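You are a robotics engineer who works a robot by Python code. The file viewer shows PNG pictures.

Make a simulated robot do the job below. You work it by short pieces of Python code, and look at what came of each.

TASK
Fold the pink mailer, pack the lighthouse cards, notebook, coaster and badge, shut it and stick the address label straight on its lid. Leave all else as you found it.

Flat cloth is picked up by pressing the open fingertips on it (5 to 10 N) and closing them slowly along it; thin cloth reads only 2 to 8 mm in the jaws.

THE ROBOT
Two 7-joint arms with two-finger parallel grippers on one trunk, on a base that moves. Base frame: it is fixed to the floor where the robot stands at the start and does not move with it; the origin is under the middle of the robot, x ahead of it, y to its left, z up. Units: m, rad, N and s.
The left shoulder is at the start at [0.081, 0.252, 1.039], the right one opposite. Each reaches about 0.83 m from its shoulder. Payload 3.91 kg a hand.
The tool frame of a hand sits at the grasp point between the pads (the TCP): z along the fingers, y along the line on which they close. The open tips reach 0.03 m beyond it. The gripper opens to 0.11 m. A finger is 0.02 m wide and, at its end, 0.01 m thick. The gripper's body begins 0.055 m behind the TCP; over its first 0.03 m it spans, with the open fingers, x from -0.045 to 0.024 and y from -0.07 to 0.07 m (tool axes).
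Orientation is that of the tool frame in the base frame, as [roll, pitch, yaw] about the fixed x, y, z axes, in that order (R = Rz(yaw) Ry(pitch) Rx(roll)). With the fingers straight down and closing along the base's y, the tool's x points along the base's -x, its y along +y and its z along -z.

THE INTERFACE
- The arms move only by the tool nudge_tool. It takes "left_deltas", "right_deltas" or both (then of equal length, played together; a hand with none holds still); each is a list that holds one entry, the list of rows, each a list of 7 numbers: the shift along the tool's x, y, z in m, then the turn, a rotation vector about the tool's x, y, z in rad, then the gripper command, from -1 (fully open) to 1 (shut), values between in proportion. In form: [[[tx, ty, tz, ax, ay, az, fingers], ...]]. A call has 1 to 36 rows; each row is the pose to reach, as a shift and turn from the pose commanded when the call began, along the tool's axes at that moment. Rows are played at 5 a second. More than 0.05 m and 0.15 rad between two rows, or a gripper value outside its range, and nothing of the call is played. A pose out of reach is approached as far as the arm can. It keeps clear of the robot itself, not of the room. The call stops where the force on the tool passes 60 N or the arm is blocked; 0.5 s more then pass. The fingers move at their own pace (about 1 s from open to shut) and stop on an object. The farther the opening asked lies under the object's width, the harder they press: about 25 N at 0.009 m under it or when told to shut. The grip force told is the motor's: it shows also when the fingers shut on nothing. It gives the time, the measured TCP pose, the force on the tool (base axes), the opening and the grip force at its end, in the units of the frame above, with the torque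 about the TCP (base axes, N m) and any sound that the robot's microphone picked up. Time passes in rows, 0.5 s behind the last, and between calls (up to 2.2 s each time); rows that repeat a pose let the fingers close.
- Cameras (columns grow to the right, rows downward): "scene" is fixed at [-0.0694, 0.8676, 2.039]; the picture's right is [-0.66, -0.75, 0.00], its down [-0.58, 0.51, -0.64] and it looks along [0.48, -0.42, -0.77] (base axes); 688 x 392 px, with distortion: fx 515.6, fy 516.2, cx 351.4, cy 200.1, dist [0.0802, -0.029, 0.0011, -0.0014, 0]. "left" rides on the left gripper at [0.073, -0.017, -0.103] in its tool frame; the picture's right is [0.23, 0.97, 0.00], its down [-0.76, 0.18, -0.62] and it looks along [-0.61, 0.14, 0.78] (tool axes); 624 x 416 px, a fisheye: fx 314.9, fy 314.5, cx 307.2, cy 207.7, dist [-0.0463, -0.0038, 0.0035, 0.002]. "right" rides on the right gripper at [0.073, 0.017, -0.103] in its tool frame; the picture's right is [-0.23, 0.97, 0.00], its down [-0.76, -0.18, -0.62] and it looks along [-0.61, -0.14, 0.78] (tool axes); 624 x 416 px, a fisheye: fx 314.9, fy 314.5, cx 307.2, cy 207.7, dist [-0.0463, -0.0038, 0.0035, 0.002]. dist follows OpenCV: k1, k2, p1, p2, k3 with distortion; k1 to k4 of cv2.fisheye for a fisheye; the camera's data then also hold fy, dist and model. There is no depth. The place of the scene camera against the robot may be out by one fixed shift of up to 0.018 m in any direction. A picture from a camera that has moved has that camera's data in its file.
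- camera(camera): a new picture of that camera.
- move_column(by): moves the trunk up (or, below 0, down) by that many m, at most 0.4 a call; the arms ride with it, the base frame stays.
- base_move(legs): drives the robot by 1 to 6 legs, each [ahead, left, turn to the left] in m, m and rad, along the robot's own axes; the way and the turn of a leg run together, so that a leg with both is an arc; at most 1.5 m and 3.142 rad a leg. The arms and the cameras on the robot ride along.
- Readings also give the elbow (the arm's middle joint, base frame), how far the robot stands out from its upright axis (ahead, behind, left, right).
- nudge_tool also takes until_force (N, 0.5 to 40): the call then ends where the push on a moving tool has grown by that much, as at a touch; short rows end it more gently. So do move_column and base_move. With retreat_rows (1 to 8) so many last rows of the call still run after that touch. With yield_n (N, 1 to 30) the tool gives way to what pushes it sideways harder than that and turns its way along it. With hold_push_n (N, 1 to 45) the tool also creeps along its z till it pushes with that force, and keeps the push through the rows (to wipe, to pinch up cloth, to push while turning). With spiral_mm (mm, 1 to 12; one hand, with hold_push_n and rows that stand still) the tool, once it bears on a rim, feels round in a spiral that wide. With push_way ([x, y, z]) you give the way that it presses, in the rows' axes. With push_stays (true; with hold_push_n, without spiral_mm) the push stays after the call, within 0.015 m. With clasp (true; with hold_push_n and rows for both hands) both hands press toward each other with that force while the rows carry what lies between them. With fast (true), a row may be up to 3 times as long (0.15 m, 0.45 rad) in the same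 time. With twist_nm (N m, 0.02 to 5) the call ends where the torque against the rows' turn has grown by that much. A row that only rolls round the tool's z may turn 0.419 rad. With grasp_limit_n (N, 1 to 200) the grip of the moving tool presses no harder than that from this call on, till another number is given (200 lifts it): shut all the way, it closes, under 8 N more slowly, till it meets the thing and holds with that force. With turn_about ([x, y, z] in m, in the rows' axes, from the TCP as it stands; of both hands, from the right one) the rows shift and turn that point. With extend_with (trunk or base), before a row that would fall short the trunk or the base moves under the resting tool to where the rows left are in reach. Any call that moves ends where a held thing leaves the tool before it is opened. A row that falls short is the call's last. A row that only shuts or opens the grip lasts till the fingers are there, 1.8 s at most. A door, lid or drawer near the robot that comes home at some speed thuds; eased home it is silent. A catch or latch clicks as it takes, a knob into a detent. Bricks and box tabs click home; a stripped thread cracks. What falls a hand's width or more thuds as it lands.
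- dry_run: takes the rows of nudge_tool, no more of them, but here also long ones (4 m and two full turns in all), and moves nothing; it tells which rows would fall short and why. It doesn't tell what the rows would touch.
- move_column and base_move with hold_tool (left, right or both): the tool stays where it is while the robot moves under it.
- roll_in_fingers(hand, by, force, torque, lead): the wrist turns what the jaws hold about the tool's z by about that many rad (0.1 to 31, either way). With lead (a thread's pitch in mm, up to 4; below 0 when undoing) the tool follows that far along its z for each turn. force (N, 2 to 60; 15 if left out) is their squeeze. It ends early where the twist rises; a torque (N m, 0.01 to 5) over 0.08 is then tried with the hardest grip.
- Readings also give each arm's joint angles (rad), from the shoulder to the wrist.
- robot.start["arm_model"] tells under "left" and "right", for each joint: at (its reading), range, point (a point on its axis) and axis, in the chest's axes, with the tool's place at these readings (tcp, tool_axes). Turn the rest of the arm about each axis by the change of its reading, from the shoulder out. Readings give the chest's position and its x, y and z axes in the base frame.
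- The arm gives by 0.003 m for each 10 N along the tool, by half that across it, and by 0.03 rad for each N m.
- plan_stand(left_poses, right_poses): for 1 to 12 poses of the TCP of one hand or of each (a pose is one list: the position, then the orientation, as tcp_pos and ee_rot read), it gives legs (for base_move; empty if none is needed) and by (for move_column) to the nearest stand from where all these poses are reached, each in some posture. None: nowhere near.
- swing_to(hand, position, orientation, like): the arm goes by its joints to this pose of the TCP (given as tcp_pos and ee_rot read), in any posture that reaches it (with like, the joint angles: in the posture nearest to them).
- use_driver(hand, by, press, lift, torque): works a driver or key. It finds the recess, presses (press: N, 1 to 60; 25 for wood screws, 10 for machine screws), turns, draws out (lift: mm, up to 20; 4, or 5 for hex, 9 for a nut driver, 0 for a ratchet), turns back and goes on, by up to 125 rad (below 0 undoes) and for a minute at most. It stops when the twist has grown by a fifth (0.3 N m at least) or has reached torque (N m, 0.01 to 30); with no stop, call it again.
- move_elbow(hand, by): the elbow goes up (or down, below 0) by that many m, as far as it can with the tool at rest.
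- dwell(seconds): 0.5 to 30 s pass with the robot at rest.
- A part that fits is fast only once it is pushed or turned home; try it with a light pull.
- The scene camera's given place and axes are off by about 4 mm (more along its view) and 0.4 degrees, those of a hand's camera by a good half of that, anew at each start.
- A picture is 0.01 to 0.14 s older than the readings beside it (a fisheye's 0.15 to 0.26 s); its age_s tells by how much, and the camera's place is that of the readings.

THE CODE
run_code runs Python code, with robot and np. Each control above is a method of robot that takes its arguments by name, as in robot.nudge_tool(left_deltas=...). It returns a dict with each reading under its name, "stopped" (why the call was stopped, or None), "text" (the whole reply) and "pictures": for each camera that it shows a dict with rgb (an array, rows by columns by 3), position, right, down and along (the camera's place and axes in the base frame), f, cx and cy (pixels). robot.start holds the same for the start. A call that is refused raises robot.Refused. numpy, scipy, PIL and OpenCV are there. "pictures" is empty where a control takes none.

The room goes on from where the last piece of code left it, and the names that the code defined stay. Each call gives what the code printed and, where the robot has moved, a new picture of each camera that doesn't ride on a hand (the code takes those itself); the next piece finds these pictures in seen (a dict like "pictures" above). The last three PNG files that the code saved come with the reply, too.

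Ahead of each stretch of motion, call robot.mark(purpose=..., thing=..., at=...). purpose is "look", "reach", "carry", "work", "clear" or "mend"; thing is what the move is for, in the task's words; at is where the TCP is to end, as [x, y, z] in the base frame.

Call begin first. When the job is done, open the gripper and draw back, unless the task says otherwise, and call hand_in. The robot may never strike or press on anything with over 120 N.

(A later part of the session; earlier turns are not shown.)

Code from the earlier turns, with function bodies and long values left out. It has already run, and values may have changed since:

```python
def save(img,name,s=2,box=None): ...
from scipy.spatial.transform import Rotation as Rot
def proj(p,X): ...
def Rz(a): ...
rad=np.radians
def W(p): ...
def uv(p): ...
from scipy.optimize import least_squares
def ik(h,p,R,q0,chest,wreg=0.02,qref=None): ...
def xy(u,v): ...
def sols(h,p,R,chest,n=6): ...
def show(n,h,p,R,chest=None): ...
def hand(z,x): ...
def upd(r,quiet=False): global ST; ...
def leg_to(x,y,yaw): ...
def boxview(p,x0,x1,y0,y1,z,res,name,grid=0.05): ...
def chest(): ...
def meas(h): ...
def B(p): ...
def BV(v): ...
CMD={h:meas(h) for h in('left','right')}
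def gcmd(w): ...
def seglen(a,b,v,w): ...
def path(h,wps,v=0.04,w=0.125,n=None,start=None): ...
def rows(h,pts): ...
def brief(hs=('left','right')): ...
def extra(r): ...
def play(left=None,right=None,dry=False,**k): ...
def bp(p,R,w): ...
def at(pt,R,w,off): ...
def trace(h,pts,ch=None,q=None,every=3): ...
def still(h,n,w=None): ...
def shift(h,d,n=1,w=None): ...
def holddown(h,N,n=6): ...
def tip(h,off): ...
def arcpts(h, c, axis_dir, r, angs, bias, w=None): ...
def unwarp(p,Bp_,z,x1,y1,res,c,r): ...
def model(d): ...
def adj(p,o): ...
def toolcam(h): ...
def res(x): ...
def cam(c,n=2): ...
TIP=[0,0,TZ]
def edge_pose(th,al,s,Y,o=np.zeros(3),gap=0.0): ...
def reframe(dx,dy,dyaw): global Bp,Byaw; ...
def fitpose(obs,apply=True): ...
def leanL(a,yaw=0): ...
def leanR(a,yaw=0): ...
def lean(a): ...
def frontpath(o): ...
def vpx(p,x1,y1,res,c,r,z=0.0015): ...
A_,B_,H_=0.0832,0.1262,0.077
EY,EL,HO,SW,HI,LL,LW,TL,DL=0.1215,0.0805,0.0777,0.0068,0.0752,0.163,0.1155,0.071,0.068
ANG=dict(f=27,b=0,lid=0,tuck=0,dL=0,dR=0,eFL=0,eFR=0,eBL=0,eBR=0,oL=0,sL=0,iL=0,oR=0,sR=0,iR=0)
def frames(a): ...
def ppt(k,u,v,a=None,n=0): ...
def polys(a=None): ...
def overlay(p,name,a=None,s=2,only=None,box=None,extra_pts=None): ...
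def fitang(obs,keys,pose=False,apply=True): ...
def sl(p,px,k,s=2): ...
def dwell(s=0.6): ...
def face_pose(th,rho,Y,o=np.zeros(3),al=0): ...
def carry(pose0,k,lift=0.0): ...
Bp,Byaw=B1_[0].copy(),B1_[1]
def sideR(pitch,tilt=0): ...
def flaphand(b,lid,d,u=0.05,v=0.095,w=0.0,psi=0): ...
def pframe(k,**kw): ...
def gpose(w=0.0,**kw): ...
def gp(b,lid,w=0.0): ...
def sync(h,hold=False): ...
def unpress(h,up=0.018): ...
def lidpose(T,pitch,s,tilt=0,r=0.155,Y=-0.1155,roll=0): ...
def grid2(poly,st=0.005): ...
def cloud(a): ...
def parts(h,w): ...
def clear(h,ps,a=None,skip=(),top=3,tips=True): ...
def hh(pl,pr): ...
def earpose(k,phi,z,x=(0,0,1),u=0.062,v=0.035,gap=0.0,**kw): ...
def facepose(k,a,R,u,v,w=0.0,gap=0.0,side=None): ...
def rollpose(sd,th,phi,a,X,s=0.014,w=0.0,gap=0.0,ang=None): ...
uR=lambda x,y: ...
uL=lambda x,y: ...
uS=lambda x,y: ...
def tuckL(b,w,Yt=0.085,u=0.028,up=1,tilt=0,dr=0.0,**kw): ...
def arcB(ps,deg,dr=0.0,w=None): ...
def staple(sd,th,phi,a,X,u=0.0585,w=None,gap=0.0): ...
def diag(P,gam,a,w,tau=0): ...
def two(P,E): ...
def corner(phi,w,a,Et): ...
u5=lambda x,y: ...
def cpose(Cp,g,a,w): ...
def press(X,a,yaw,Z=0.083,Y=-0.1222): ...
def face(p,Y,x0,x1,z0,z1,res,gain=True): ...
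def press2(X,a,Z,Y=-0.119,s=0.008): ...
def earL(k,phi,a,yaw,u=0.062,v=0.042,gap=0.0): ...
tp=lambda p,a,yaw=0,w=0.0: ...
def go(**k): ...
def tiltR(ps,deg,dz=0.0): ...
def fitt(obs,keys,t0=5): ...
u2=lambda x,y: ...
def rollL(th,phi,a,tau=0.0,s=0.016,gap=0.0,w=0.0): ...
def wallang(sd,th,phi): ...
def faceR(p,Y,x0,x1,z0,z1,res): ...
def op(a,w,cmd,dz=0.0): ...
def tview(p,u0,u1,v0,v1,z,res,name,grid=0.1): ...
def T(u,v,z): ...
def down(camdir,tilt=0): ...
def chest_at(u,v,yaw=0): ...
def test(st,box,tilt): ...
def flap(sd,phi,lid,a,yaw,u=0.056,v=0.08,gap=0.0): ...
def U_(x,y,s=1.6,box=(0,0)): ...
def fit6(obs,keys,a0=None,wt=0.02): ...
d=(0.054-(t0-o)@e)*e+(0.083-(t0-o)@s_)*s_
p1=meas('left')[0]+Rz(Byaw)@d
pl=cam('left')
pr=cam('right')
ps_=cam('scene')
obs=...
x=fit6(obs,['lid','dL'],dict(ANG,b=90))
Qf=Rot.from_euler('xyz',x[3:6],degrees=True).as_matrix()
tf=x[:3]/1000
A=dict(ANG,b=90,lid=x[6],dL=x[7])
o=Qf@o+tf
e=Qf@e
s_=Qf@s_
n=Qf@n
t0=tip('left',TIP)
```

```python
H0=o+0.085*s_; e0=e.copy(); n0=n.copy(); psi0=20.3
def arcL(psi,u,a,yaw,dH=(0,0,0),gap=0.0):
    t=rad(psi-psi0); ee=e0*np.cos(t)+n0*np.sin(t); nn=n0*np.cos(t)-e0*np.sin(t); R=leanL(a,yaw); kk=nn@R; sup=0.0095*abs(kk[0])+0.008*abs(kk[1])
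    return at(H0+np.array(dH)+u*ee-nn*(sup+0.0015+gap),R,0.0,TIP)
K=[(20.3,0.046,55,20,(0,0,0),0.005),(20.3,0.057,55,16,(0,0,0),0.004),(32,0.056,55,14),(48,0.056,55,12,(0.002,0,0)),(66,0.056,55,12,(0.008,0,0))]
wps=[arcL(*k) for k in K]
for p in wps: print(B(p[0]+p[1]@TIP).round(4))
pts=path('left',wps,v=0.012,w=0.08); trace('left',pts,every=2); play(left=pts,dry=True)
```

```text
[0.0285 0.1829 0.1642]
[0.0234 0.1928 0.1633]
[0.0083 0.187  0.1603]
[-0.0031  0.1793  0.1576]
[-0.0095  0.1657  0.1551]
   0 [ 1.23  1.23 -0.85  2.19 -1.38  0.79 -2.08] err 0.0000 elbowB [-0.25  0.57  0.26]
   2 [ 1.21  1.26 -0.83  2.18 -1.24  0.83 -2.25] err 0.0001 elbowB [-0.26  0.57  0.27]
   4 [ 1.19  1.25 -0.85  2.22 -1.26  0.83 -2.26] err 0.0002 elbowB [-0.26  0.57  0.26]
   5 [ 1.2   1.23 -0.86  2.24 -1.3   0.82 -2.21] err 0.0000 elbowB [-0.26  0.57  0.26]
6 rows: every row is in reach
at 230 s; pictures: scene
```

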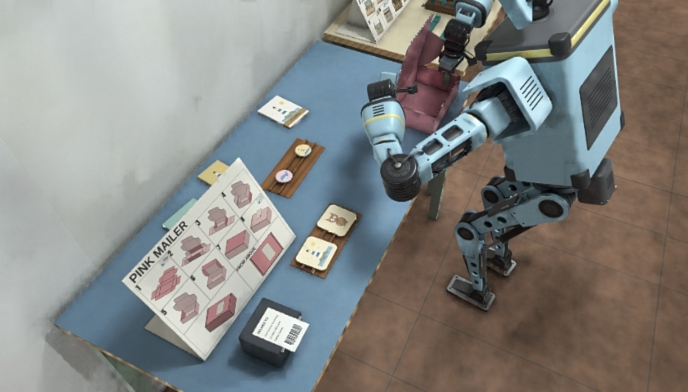

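```python
K=[(20.3,0.046,55,20,(0,0,0),0.005),(20.3,0.057,55,16,(0,0,0),0.004),(32,0.056,55,14,(0,0,0.002)),(48,0.056,55,12,(0.002,0,0.004)),(66,0.055,55,12,(0.008,0,0.007))]
wps=[arcL(*k) for k in K]
robot.mark(purpose='work',thing='left dust flap of the pink mailer',at=list(map(float,wps[-1][0])))
r=go(left=path('left',wps,v=0.008,w=0.08)); brief(['right'])
pl=cam('left'); pr=cam('right'); ps_=cam('scene')
save(pl['rgb'],'l.png',1.6); save(pr['rgb'],'r.png',1.6); save(ps_['rgb'],'s.png',6,(350,0,500,140))
```

```text
>> right_still pressing with: 18
  >> left joints allow a turn about the tool's z of: [0.698, -5.236]
  >> stops so far: 1, the hardest at 67 N
t 232.2 stopped None
left tcpB [-0.0137  0.1908  0.1791] zB [ 0.167 -0.802 -0.574] F_B [1.4 1.4 0.9] T_B [ 0.05 -0.02  0.08] w 0.0 gf 19.0 q [ 1.2   1.24 -0.83  2.25 -1.29  0.84 -2.21] elb z 1.0618 err mm [-0.2  2.7  0.5]
right tcpB [-0.0444 -0.1232  0.0568] zB [ 0.008 -0.003 -1.   ] F_B [-4.9 -1.2 19.7] T_B [ 0.19 -0.08  0.44] w 0.0114 gf 24.9 q [ 2.12  0.59 -2.    2.16 -1.73  1.22 -1.59] elb z 1.1594 err mm [-1.4  0.5  3.9]
at 232 s; pictures: scene, l.png, r.png, s.png
```

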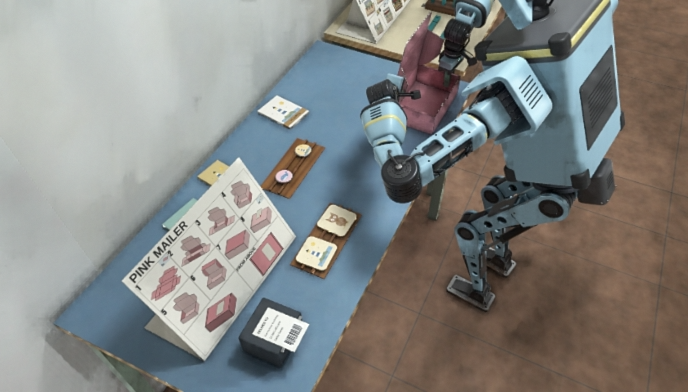

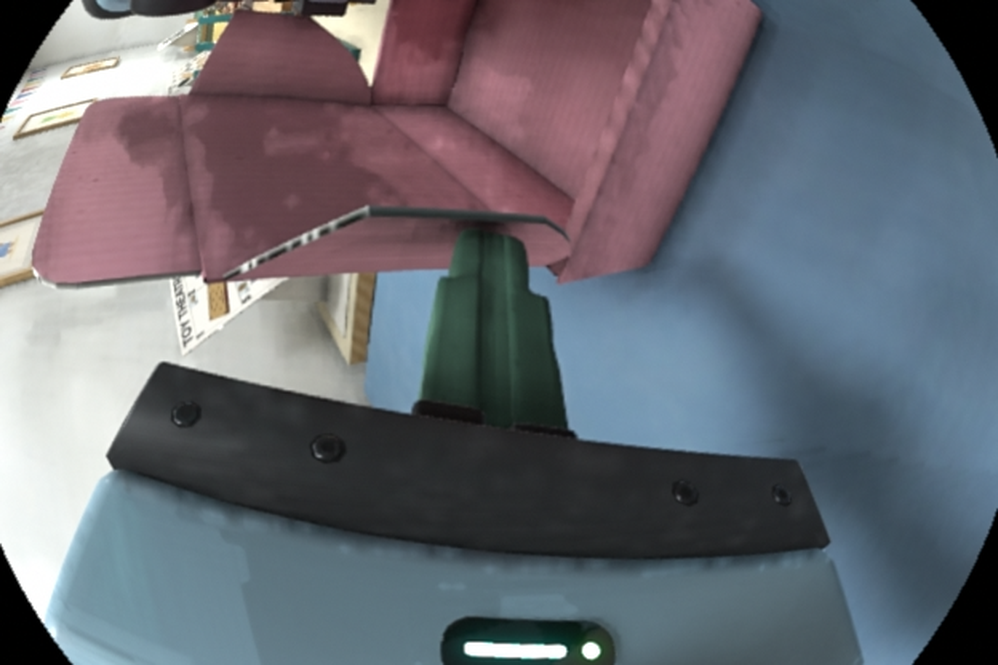

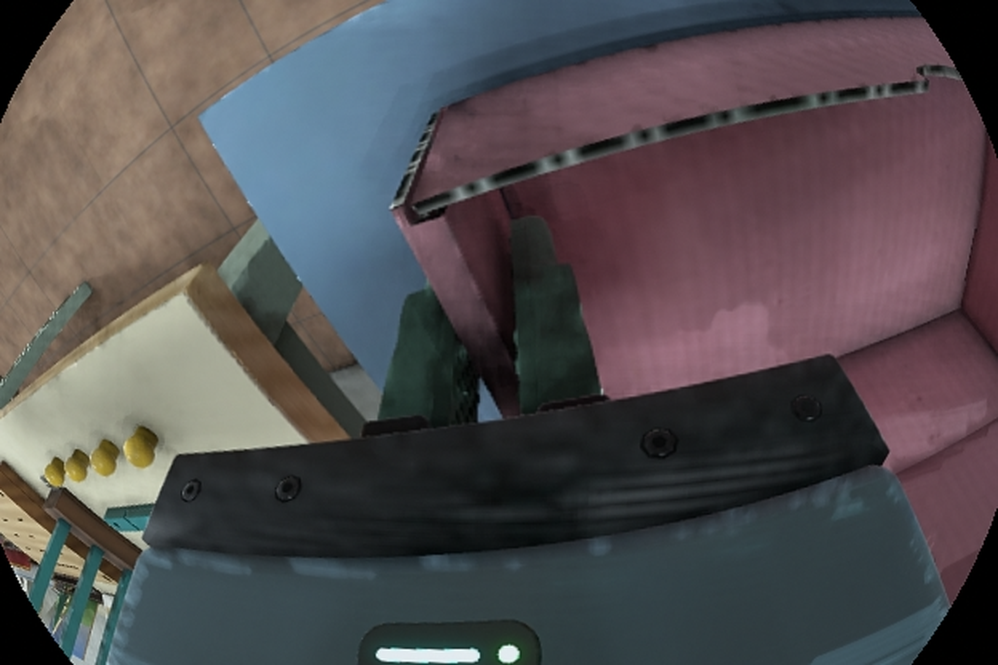

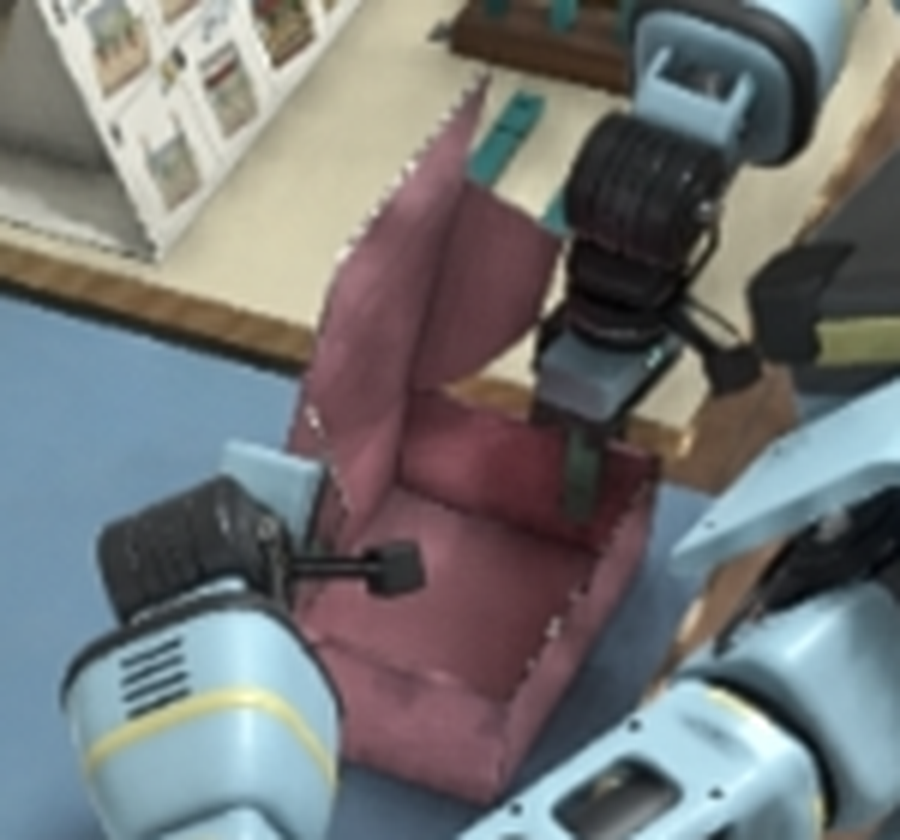

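```python
obs=[(pl,U_(206,279),'lid',LL,LW),(pl,U_(223,278),'dL',0,0.155),(pl,U_(368,211),'dL',0.068,0.132),(pl,U_(648,266),None,A_,B_),(pl,U_(762,12),None,-A_,B_),(pl,U_(447,106),None,A_,-0.117),(pl,U_(371,105),'lid',0,-LW),(pl,U_(181,96),'lid',LL,-LW),
(pr,U_(962,309),None,A_-0.001,0.117),(pr,U_(441,111),None,-0.081,-B_),(ps_,U_(463,176,6,(350,0)),'lid',LL,-LW),(ps_,U_(495,803,6,(350,0)),None,-A_,B_),(ps_,U_(397,483,6,(350,0)),None,A_,-0.117)]
x=fit6(obs,['lid','dL','b'],dict(ANG,b=90))
ANG['b']=90
fitang(obs,['lid','dL','b'],pose=True)
overlay(pl,'l.png',s=1.6); overlay(pr,'r.png',s=1.6); overlay(ps_,'s.png',s=6,box=(350,0,500,140))
o,e,s_,n=frames(ANG)['dL']; t0=tip('left',TIP); print('tip',t0,'u,v,n',(t0-o)@e,(t0-o)@s_,(t0-o)@n); brief()
```

```text
pose [-20.1   4.7   1.7   0.3   0.4   8. ] {'lid': np.float64(8.0), 'dL': np.float64(48.2), 'b': np.float64(91.1)} res [-2.6  0.8  0.4  0.4  0.1 -0.   0.8 -2.2  0.1 -0.2  2.2  1.3  0.8  1.2 -1.8 -2.1 -4.1 -0.8  0.9  0.5  1.9 -2.8 -0.3  0.3 -0.7  1.1]
corner z [array([-0.085, -0.132,  0.002]), array([-0.12 ,  0.118,  0.003]), array([ 0.08 , -0.109,  0.   ]), array([0.045, 0.141, 0.002])]
pose mm,deg [-19.73   3.85   8.03] {'lid': np.float64(4.1), 'dL': np.float64(47.9), 'b': np.float64(93.1)} res px [-0.4  1.4  2.6  0.7  1.2 -0.1  1.1 -2.8  0.4  0.6  2.2  1.3  1.4 -1.1 -1.7 -1.5 -5.5 -1.5 -0.3  1.1  1.7 -2.8 -0.3  0.7 -0.7  1. ]
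tip [0.0336 0.161  0.1627] u,v,n 0.056018563033931774 0.08889628885346025 -0.010706226977674926
left tcpB [0.0321 0.1843 0.1791] zB [ 0.054 -0.817 -0.574] F_B [1.6 1.2 0.9] T_B [ 0.04 -0.03  0.08] w 0.0 gf 19.0 q [ 1.2   1.24 -0.83  2.25 -1.29  0.84 -2.21] elb z 1.0618 err mm [0.2 2.7 0.5]
right tcpB [-0.0421 -0.1223  0.0568] zB [ 0.008 -0.005 -1.   ] F_B [-5.  -0.5 19.7] T_B [ 0.17 -0.1   0.44] w 0.0114 gf 24.9 q [ 2.12  0.59 -2.    2.16 -1.73  1.22 -1.59] elb z 1.1594 err mm [-1.3  0.7  3.9]
at 232 s; pictures: l.png, r.png, s.png
```

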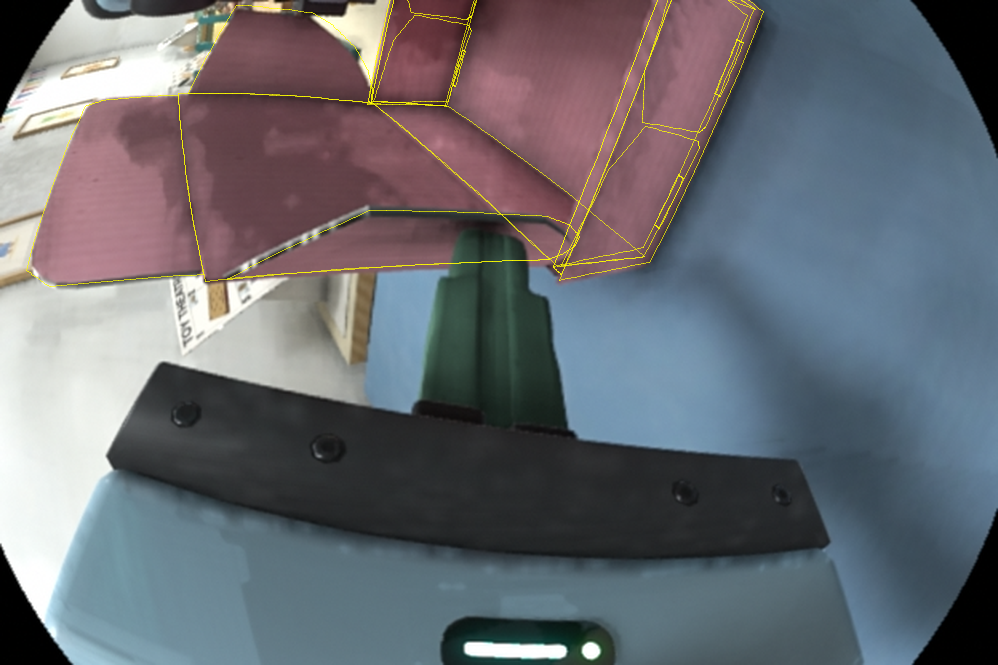

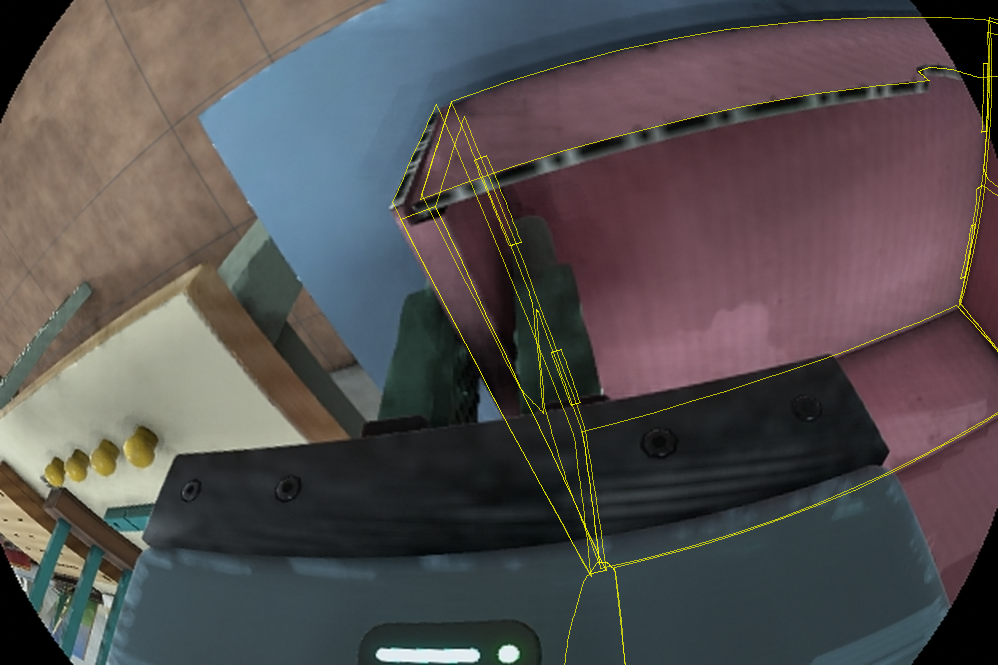

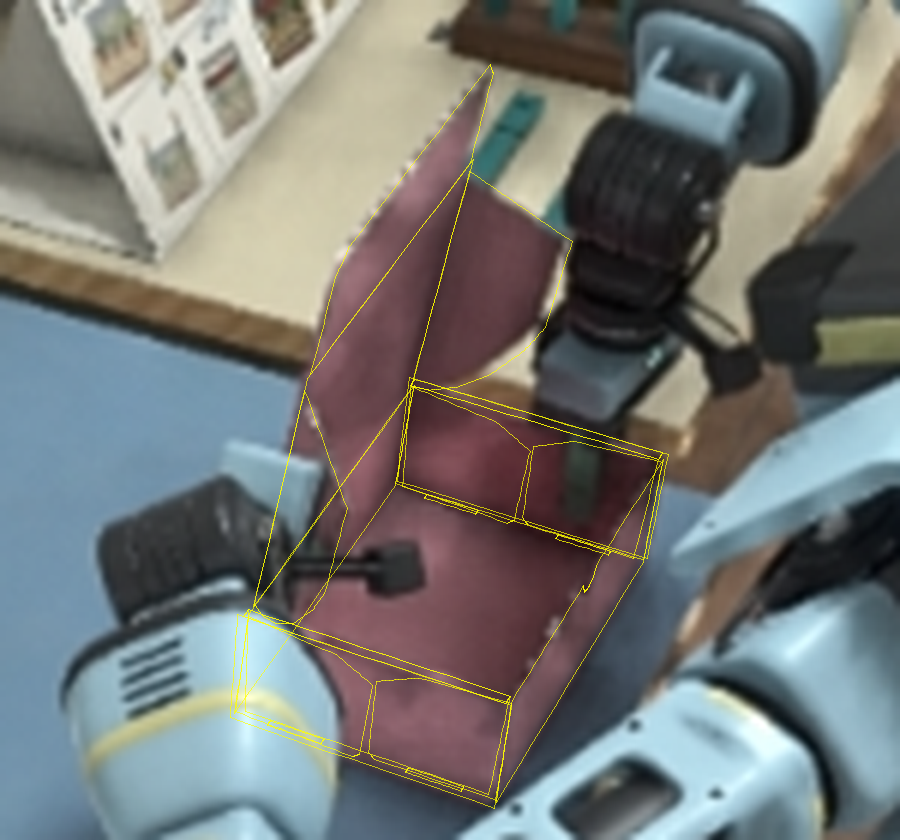

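```python
ANG['b']=90; ANG['lid']=7
KL=[(65,5.5,55,5,0.054,0.088),(88,2.5,55,7,0.053,0.087),(112,-2,55,11,0.052,0.085)]
wps=[flap('L',*k)[0] for k in KL]
for k in KL:
    ps,A=flap('L',*k); print(k[:2],B(ps[0]+ps[1]@TIP).round(3),clear('left',ps,A,skip=('dL',)),hh(ps,(*CMD['right'],0.009)))
pts=path('left',wps,v=0.012,w=0.08); trace('left',pts,every=2)
robot.mark(purpose='work',thing='left dust flap of the pink mailer',at=list(map(float,wps[-1][0])))
r=go(left=pts); brief(['right'])
pl=cam('left'); pr=cam('right'); ps_=cam('scene'); A=flap('L',*KL[-1])[1]
overlay(pl,'l.png',a=A,s=1.6); overlay(pr,'r.png',a=A,s=1.6)
```

```text
(65, 5.5) [0.03  0.147 0.162] tip-/lid 43 tip+/lid 47 fin-/lid 51 hands tip-/body 199
(88, 2.5) [0.027 0.125 0.164] tip-/lid 42 tip+/lid 44 fin-/lid 45 hands tip-/body 176
(112, -2) [0.035 0.103 0.166] body/tuck 33 body/lid 39 tip-/lid 40 hands tip-/body 155
   0 [ 1.22  1.21 -0.85  2.27 -1.37  0.82 -2.1 ] err 0.0000 elbowB [-0.15  0.58  0.26]
   2 [ 1.25  1.15 -0.89  2.31 -1.52  0.81 -1.93] err 0.0000 elbowB [-0.14  0.57  0.25]
   4 [ 1.28  1.07 -0.92  2.32 -1.7   0.82 -1.73] err 0.0000 elbowB [-0.12  0.56  0.24]
  >> right_still pressing with: 18
  >> left joints allow a turn about the tool's z of: [1.222, -4.712]
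  >> stops so far: 1, the hardest at 67 N
t 233.7 stopped None
left tcpB [0.0308 0.1288 0.1813] zB [ 0.153 -0.803 -0.575] F_B [ 1.8  2.4 -1.5] T_B [0.04 0.02 0.08] w 0.0 gf 18.9 q [ 1.3   1.09 -0.93  2.32 -1.67  0.82 -1.75] elb z 1.0417 err mm [ 0.1  2.7 -0.8]
right tcpB [-0.0411 -0.123   0.0577] zB [ 0.006 -0.005 -1.   ] F_B [-2.7 -3.8 18.3] T_B [ 0.19 -0.14  0.41] w 0.0102 gf 25.1 q [ 2.12  0.6  -2.    2.16 -1.72  1.22 -1.59] elb z 1.159 err mm [-0.3  0.   4.8]
at 234 s; pictures: scene, l.png, r.png
```

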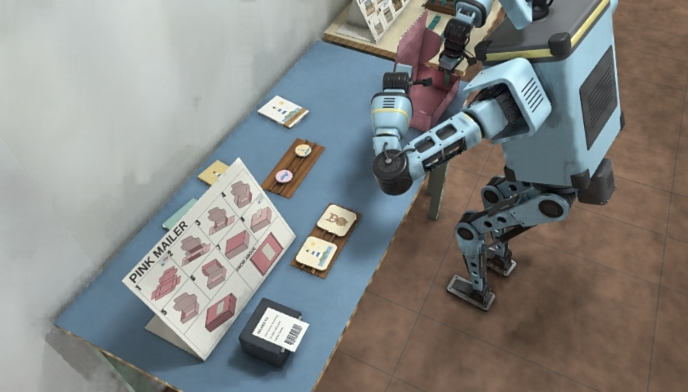

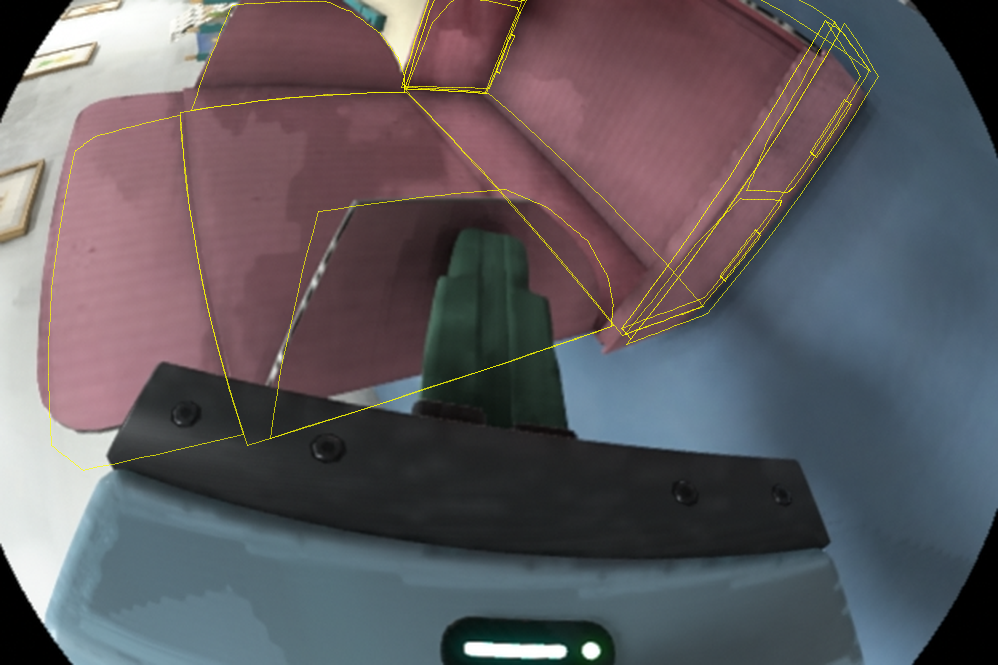

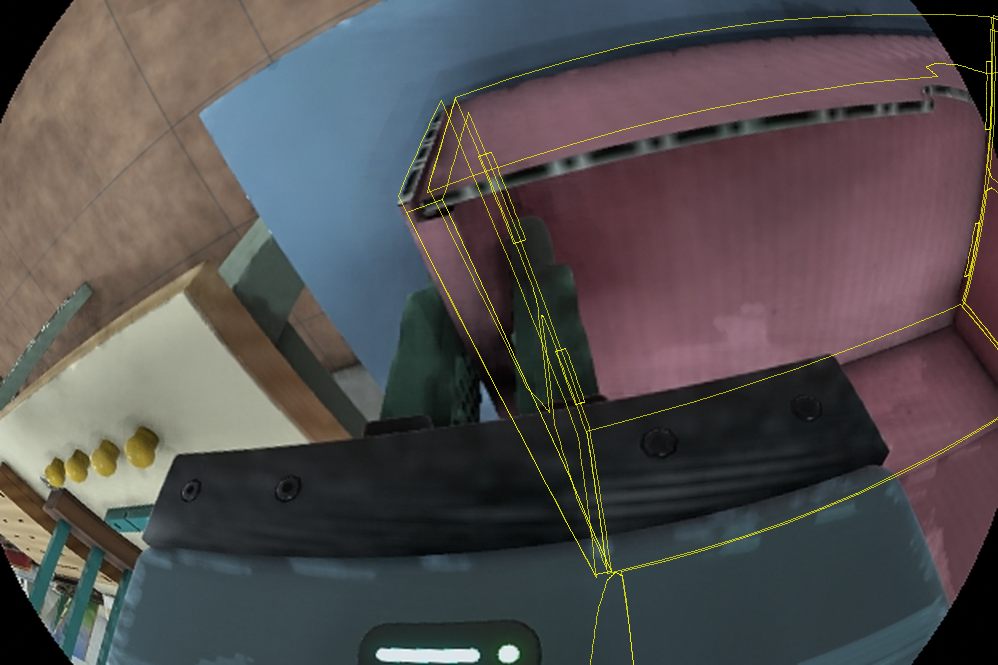

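```python
obs=[(pl,U_(355,201),'dL',0.068,0.132),(pl,U_(690,322),None,A_,B_),(pl,U_(871,93),None,-A_,B_),(pl,U_(485,96),None,A_,-0.117),(pl,U_(403,92),'lid',0,-LW),(pl,U_(184,88),'lid',LL,-LW),(pl,U_(590,335),'lid',0,LW),
(pr,U_(955,324),None,A_-0.001,0.117),(pr,U_(443,110),None,-0.081,-B_)]
x=fit6(obs,['lid','dL','b'])
fitang(obs,['lid','dL','b'],pose=True)
overlay(pl,'l.png',s=1.6)
o,e,s_,n=frames(ANG)['dL']; t0=tip('left',TIP); print('tip',t0,'u,v,n',(t0-o)@e,(t0-o)@s_,(t0-o)@n); brief()
```

```text
pose [ 5.6 -2.4  0.   0.9 -1.4 -1.7] {'lid': np.float64(7.0), 'dL': np.float64(98.7), 'b': np.float64(86.7)} res [-0.3  0.2  0.6 -2.6 -1.2 -0.8  1.2 -0.3 -0.8  1.3 -1.7 -1.3 -0.4 -1.1 -1.7 -0.8  3.2  0.4]
corner z [array([-0.081, -0.126, -0.004]), array([-0.074,  0.126, -0.   ]), array([ 0.085, -0.131,  0.   ]), array([0.092, 0.121, 0.004])]
pose mm,deg [ 5.82 -2.85 -2.29] {'lid': np.float64(7.5), 'dL': np.float64(106.0), 'b': np.float64(87.4)} res px [ 0.1 -0.2  0.9 -3.3 -1.8  0.9  1.2 -1.2 -0.6  1.4 -1.5  0.3  1.4 -0.3 -4.8 -1.8  2.5  0.2]
tip [0.0249 0.1098 0.1649] u,v,n 0.053683106583543354 0.09092922207378674 -0.009477104306307743
left tcpB [0.0197 0.1325 0.1813] zB [ 0.185 -0.797 -0.575] F_B [ 1.7  2.5 -1.5] T_B [0.04 0.02 0.08] w 0.0 gf 18.9 q [ 1.3   1.09 -0.93  2.32 -1.67  0.82 -1.75] elb z 1.0417 err mm [ 0.   2.7 -0.8]
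right tcpB [-0.0421 -0.1219  0.0577] zB [ 0.007 -0.005 -1.   ] F_B [-2.5 -3.9 18.3] T_B [ 0.2  -0.13  0.41] w 0.0102 gf 25.1 q [ 2.12  0.6  -2.    2.16 -1.72  1.22 -1.59] elb z 1.159 err mm [-0.3  0.   4.8]
at 234 s; pictures: l.png
```

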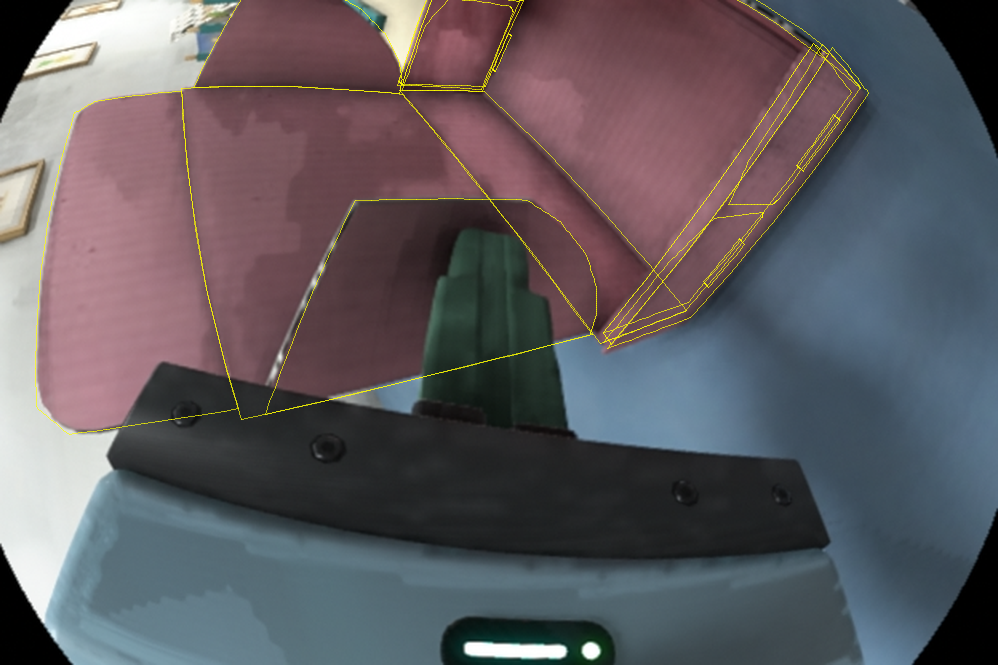

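```python
ANG['b']=86
KL=[((124,3,55,20,0.053,0.088),0.003),((140,0,55,27,0.053,0.086),0.007),((153,-1,55,32,0.053,0.085),0.010)]
wps=[]
for k,dx in KL:
    ps,A=flap('L',*k); print(k[:2],B(ps[0]+ps[1]@TIP).round(3),clear('left',ps,A,skip=('dL',)))
    ps=(ps[0]+Rz(Byaw)@[dx,0,0],ps[1],0.0); wps.append(ps); print('   ',hh(ps,(*CMD['right'],0.009)))
pts=path('left',wps,v=0.012,w=0.08); trace('left',pts,every=2)
robot.mark(purpose='work',thing='left dust flap of the pink mailer',at=list(map(float,wps[-1][0])))
r=go(left=pts); brief(['right'])
pl=cam('left'); pr=cam('right'); ps_=cam('scene')
overlay(pl,'l.png',a=A,s=1.6); overlay(pr,'r.png',a=A,s=1.6)
```

```text
(124, 3) [0.042 0.093 0.168] body/tuck 30 tip-/lid 37 body/lid 38
    hands tip-/body 143
(140, 0) [0.054 0.081 0.167] body/tuck 26 tip-/lid 30 tip+/lid 32
    hands tip-/body 135
(153, -1) [0.063 0.073 0.166] body/tuck 21 tip-/lid 22 tip+/lid 24
    hands tip-/body 133
   0 [ 1.31  1.05 -0.94  2.33 -1.8   0.83 -1.61] err 0.0000 elbowB [-0.14  0.55  0.23]
   2 [ 1.32  0.97 -0.95  2.33 -2.02  0.89 -1.37] err 0.0000 elbowB [-0.12  0.53  0.22]
   4 [ 1.32  0.87 -0.96  2.32 -2.23  0.99 -1.15] err 0.0000 elbowB [-0.11  0.51  0.21]
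  >> right_still pressing with: 18
  >> left joints allow a turn about the tool's z of: [2.967, -5.061]
  >> stops so far: 1, the hardest at 67 N
t 235.2 stopped None
left tcpB [0.058  0.0953 0.1821] zB [ 0.434 -0.697 -0.571] F_B [-0.7  0.5  1.8] T_B [-0.03 -0.02  0.02] w 0.0 gf 18.5 q [ 1.3   0.87 -0.94  2.33 -2.23  0.99 -1.17] elb z 1.004 err mm [-3.   2.8 -0.6]
right tcpB [-0.0404 -0.1223  0.0566] zB [ 0.005 -0.009 -1.   ] F_B [-0.6 -2.9 17.4] T_B [-0.   -0.03  0.07] w 0.0088 gf 25.2 q [ 2.12  0.59 -2.    2.15 -1.72  1.22 -1.58] elb z 1.1594 err mm [ 1.4 -0.4  3.7]
at 235 s; pictures: scene, l.png, r.png
```

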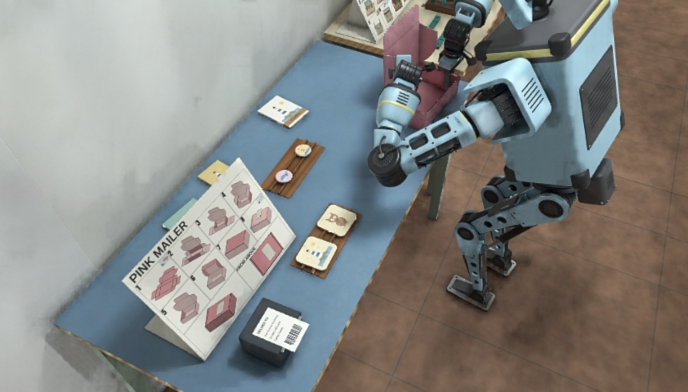

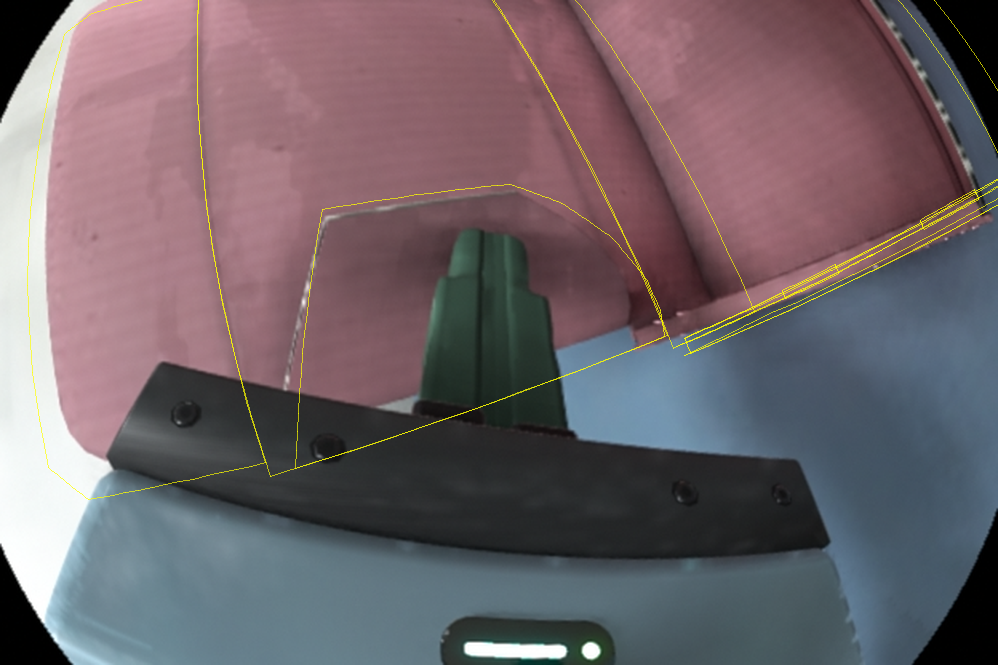

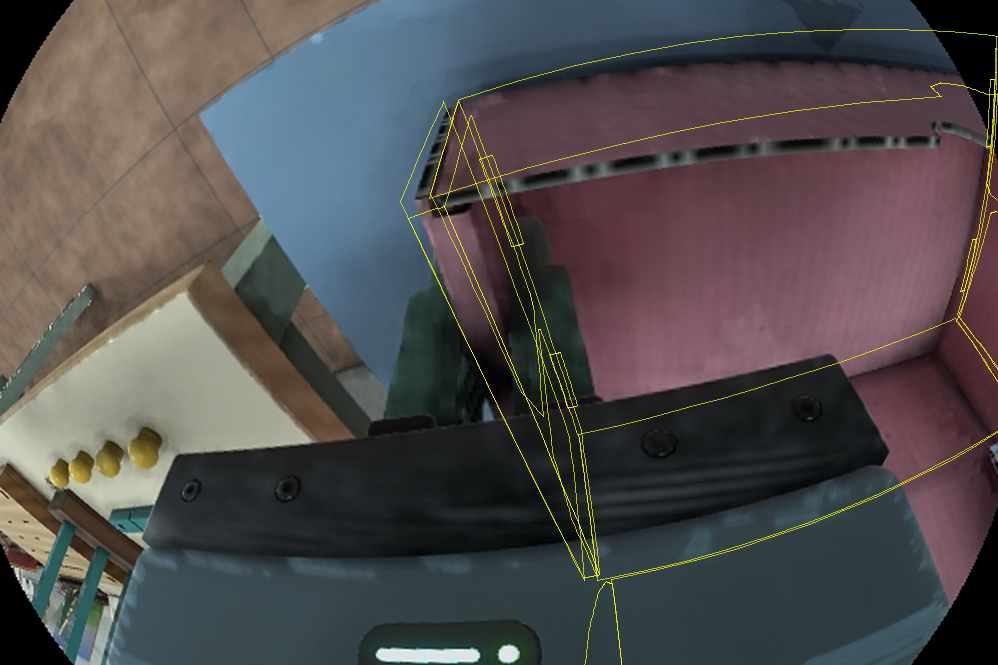

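```python
obs=[(pl,U_(326,217),'dL',0.068,0.132),(pl,U_(518,192),'dL',0.068,0.072),(pl,U_(631,326),'lid',0,LW),(pl,U_(712,298),None,A_-0.001,0.112),(pl,U_(72,428),'tuck',0.066,0.103),
(pr,U_(934,353),None,A_-0.001,0.117),(pr,U_(448,110),None,-0.081,-B_),(pr,U_(418,198),'oR',HO,-0.081)]
fitang(obs[:3]+obs[4:],['lid','dL','b'],pose=True)
overlay(pl,'l.png',s=1.6); overlay(pr,'r.png',s=1.6); overlay(ps_,'s.png',s=6,box=(350,0,500,140))
o,e,s_,n=frames(ANG)['dL']; t0=tip('left',TIP); print('tip',t0,'u,v,n',(t0-o)@e,(t0-o)@s_,(t0-o)@n); brief()
```

```text
pose mm,deg [10.17 -6.29 -5.7 ] {'lid': np.float64(-3.5), 'dL': np.float64(130.2), 'b': np.float64(88.0)} res px [-2.   0.1  1.8 -1.2 -3.7 -5.1 -0.2  6.5 -3.6 -0.5  2.6 -4.7 -1.5  2.4]
tip [0.0518 0.0873 0.1658] u,v,n 0.05051982765424094 0.0832156373200619 -0.005801918284275756
left tcpB [0.0375 0.1059 0.1821] zB [ 0.501 -0.651 -0.571] F_B [-0.7  0.5  1.8] T_B [-0.03 -0.02  0.02] w 0.0 gf 18.5 q [ 1.3   0.87 -0.94  2.33 -2.23  0.99 -1.17] elb z 1.004 err mm [-3.3  2.5 -0.6]
right tcpB [-0.0388 -0.1204  0.0566] zB [ 0.006 -0.009 -1.   ] F_B [-0.3 -2.9 17.4] T_B [ 0.   -0.03  0.07] w 0.0088 gf 25.2 q [ 2.12  0.59 -2.    2.15 -1.72  1.22 -1.58] elb z 1.1594 err mm [ 1.4 -0.2  3.7]
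at 235 s; pictures: l.png, r.png, s.png
```

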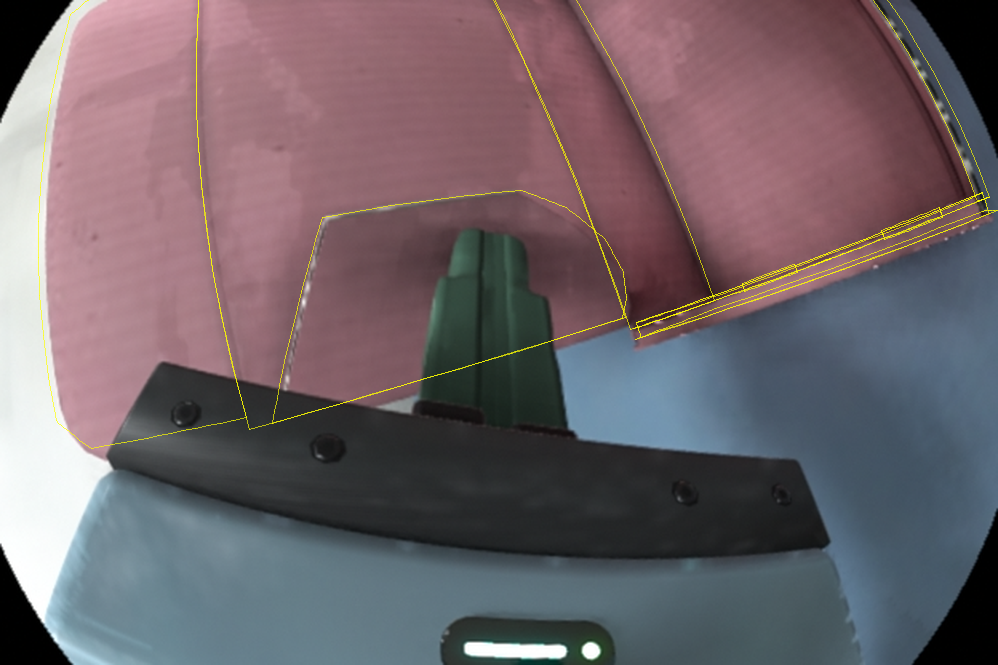

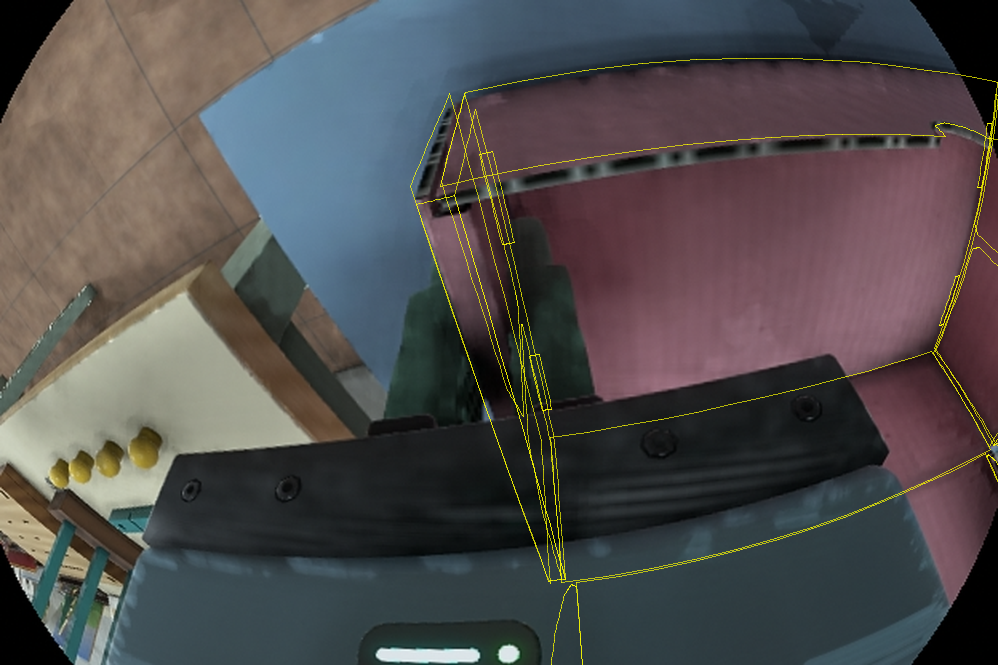

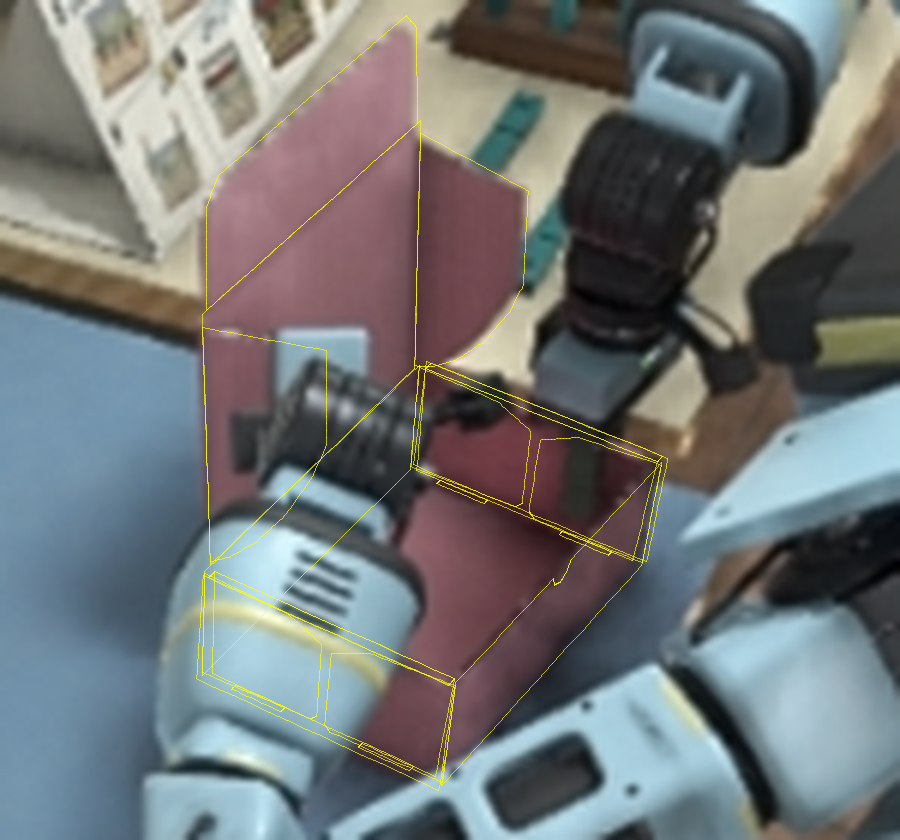

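```python
Bp=np.array([0.885,-0.2937,0.8015]); Byaw=0.23698
ANG['b']=86
fitang(obs[:3],['lid','dL'])
o,e,s_,n=frames(ANG)['dL']; t0=tip('left',TIP); print('tip',t0,'u,v,n',(t0-o)@e,(t0-o)@s_,(t0-o)@n)
KL=[((150,-3,55,38,0.053,0.084),0.002),((167,-4.5,55,38,0.054,0.083),0.005)]
wps=[]
for k,dx in KL:
    ps,A=flap('L',*k); print(k[:2],B(ps[0]+ps[1]@TIP).round(3),clear('left',ps,A,skip=('dL',)))
    ps=(ps[0]+Rz(Byaw)@[dx,0,0],ps[1],0.0); wps.append(ps)
pts=path('left',wps,v=0.006,w=0.08)
robot.mark(purpose='work',thing='left dust flap of the pink mailer',at=list(map(float,wps[-1][0])))
r=go(left=pts,until_force=6); brief(['right'])
pl=cam('left'); pr=cam('right'); ps_=cam('scene')
overlay(pl,'l.png',a=A,s=1.6); overlay(pr,'r.png',a=A,s=1.6)
```

```text
pose mm,deg [-0. -0.  0.] {'lid': np.float64(1.5), 'dL': np.float64(135.6)} res px [ 1.5 -0.5 -1.5  1.7 -7.4  1.1]
tip [0.0489 0.0839 0.1658] u,v,n 0.053007927261907936 0.08520183397458993 -0.009000915921933696
(150, -3) [0.065 0.074 0.166] tip-/lid 23 tip+/lid 25 body/tuck 31
(167, -4.5) [0.079 0.065 0.164] tip-/lid 12 tip+/lid 14 body/tuck 19
  >> right_still pressing with: 18
  >> left joints allow a turn about the tool's z of: [2.967, -4.712]
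  >> stops so far: 1, the hardest at 67 N
t 237.1 stopped None
left tcpB [0.0682 0.085  0.1794] zB [ 0.507 -0.646 -0.571] F_B [-1.3  1.8  0.5] T_B [-0.    0.03  0.01] w 0.0 gf 18.8 q [ 1.34  0.78 -0.96  2.21 -2.23  1.   -1.21] elb z 0.999 err mm [-1.7  1.4 -1.1]
right tcpB [-0.0415 -0.1239  0.0566] zB [ 0.008 -0.008 -1.   ] F_B [-2.3 -3.1 17.8] T_B [ 0.   -0.28 -0.2 ] w 0.0087 gf 24.6 q [ 2.12  0.59 -2.    2.15 -1.72  1.22 -1.57] elb z 1.1594 err mm [ 1.5 -0.2  3.7]
at 237 s; pictures: scene, l.png, r.png
```

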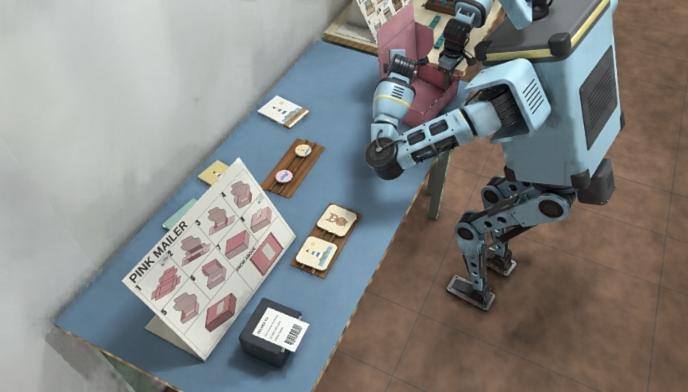

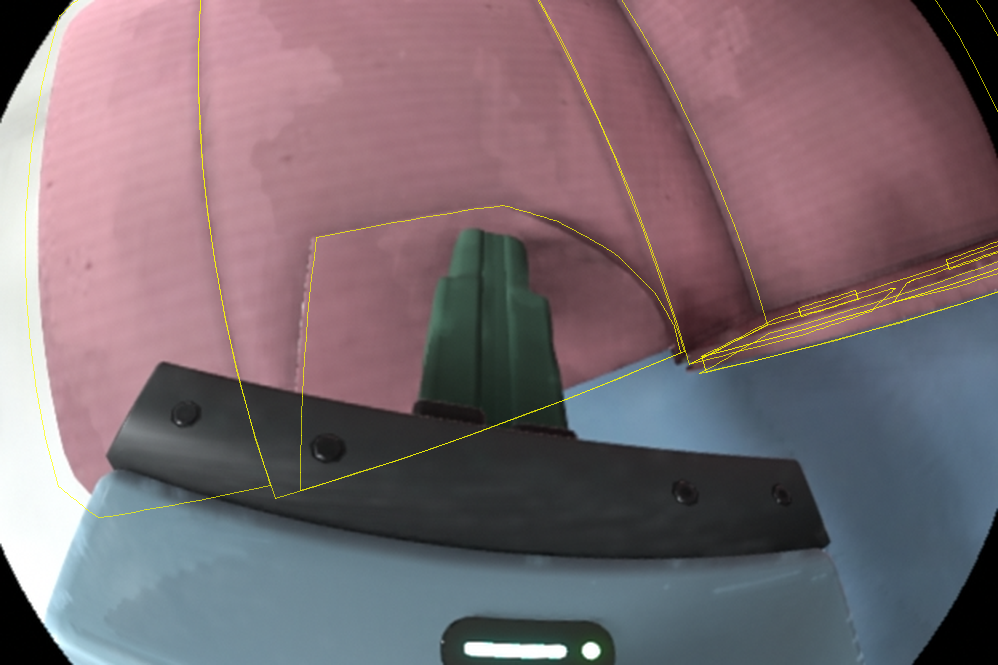

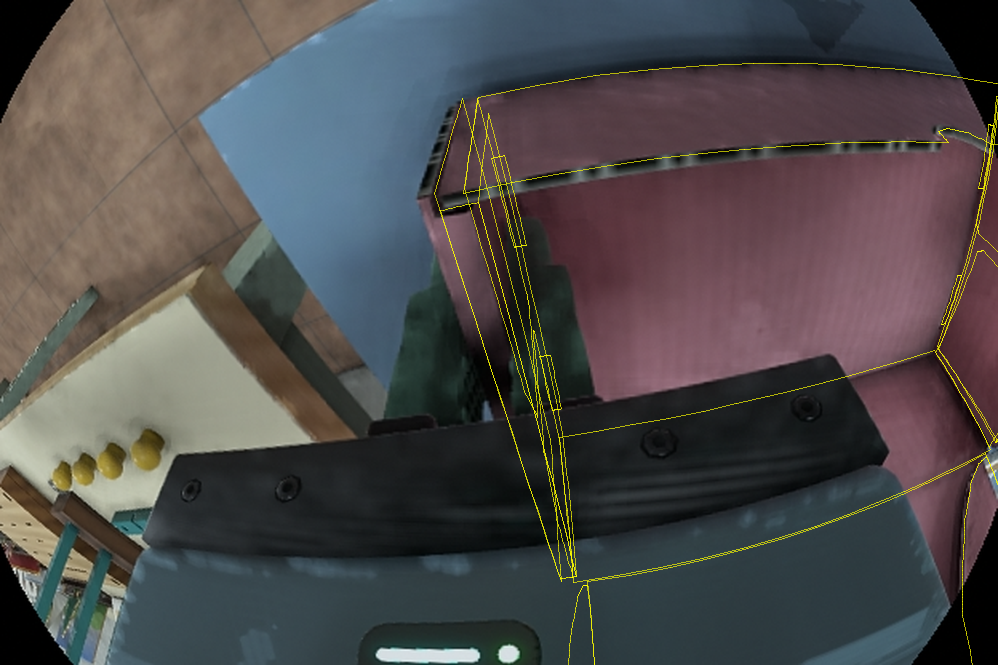

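```python
ANG.update(b=86,lid=0)
back=[flap('L',*k)[0] for k in [(145,-1,55,34,0.054,0.084),(118,0,55,27,0.054,0.084),(92,1,55,21,0.054,0.084),(70,1,53,18,0.054,0.084)]]
wps=back+[tp((0.035,0.205,0.175),42,5)]
pts=path('left',wps,v=0.022,w=0.12)
robot.mark(purpose='clear',thing='left dust flap of the pink mailer',at=list(map(float,wps[-1][0])))
r=go(left=pts); ANG['dL']=83
pl=cam('left'); pr=cam('right'); ps_=cam('scene')
overlay(pl,'l.png',s=1.6); overlay(ps_,'s.png',s=6,box=(350,0,500,140))
```

```text
>> right_still pressing with: 18
  >> left joints allow a turn about the tool's z of: [0.698, -5.411]
  >> stops so far: 1, the hardest at 67 N
t 239.1 stopped None
left tcpB [0.0328 0.2286 0.1953] zB [ 0.061 -0.668 -0.742] F_B [ 0.2 -0.3 -0.8] T_B [ 0.01 -0.01 -0.01] w 0.0 gf 17.8 q [ 1.45  1.12 -0.89  2.01 -1.26  1.24 -2.28] elb z 1.0713 err mm [-0.6  4.6 -0.9]
at 239 s; pictures: scene, l.png, s.png
```

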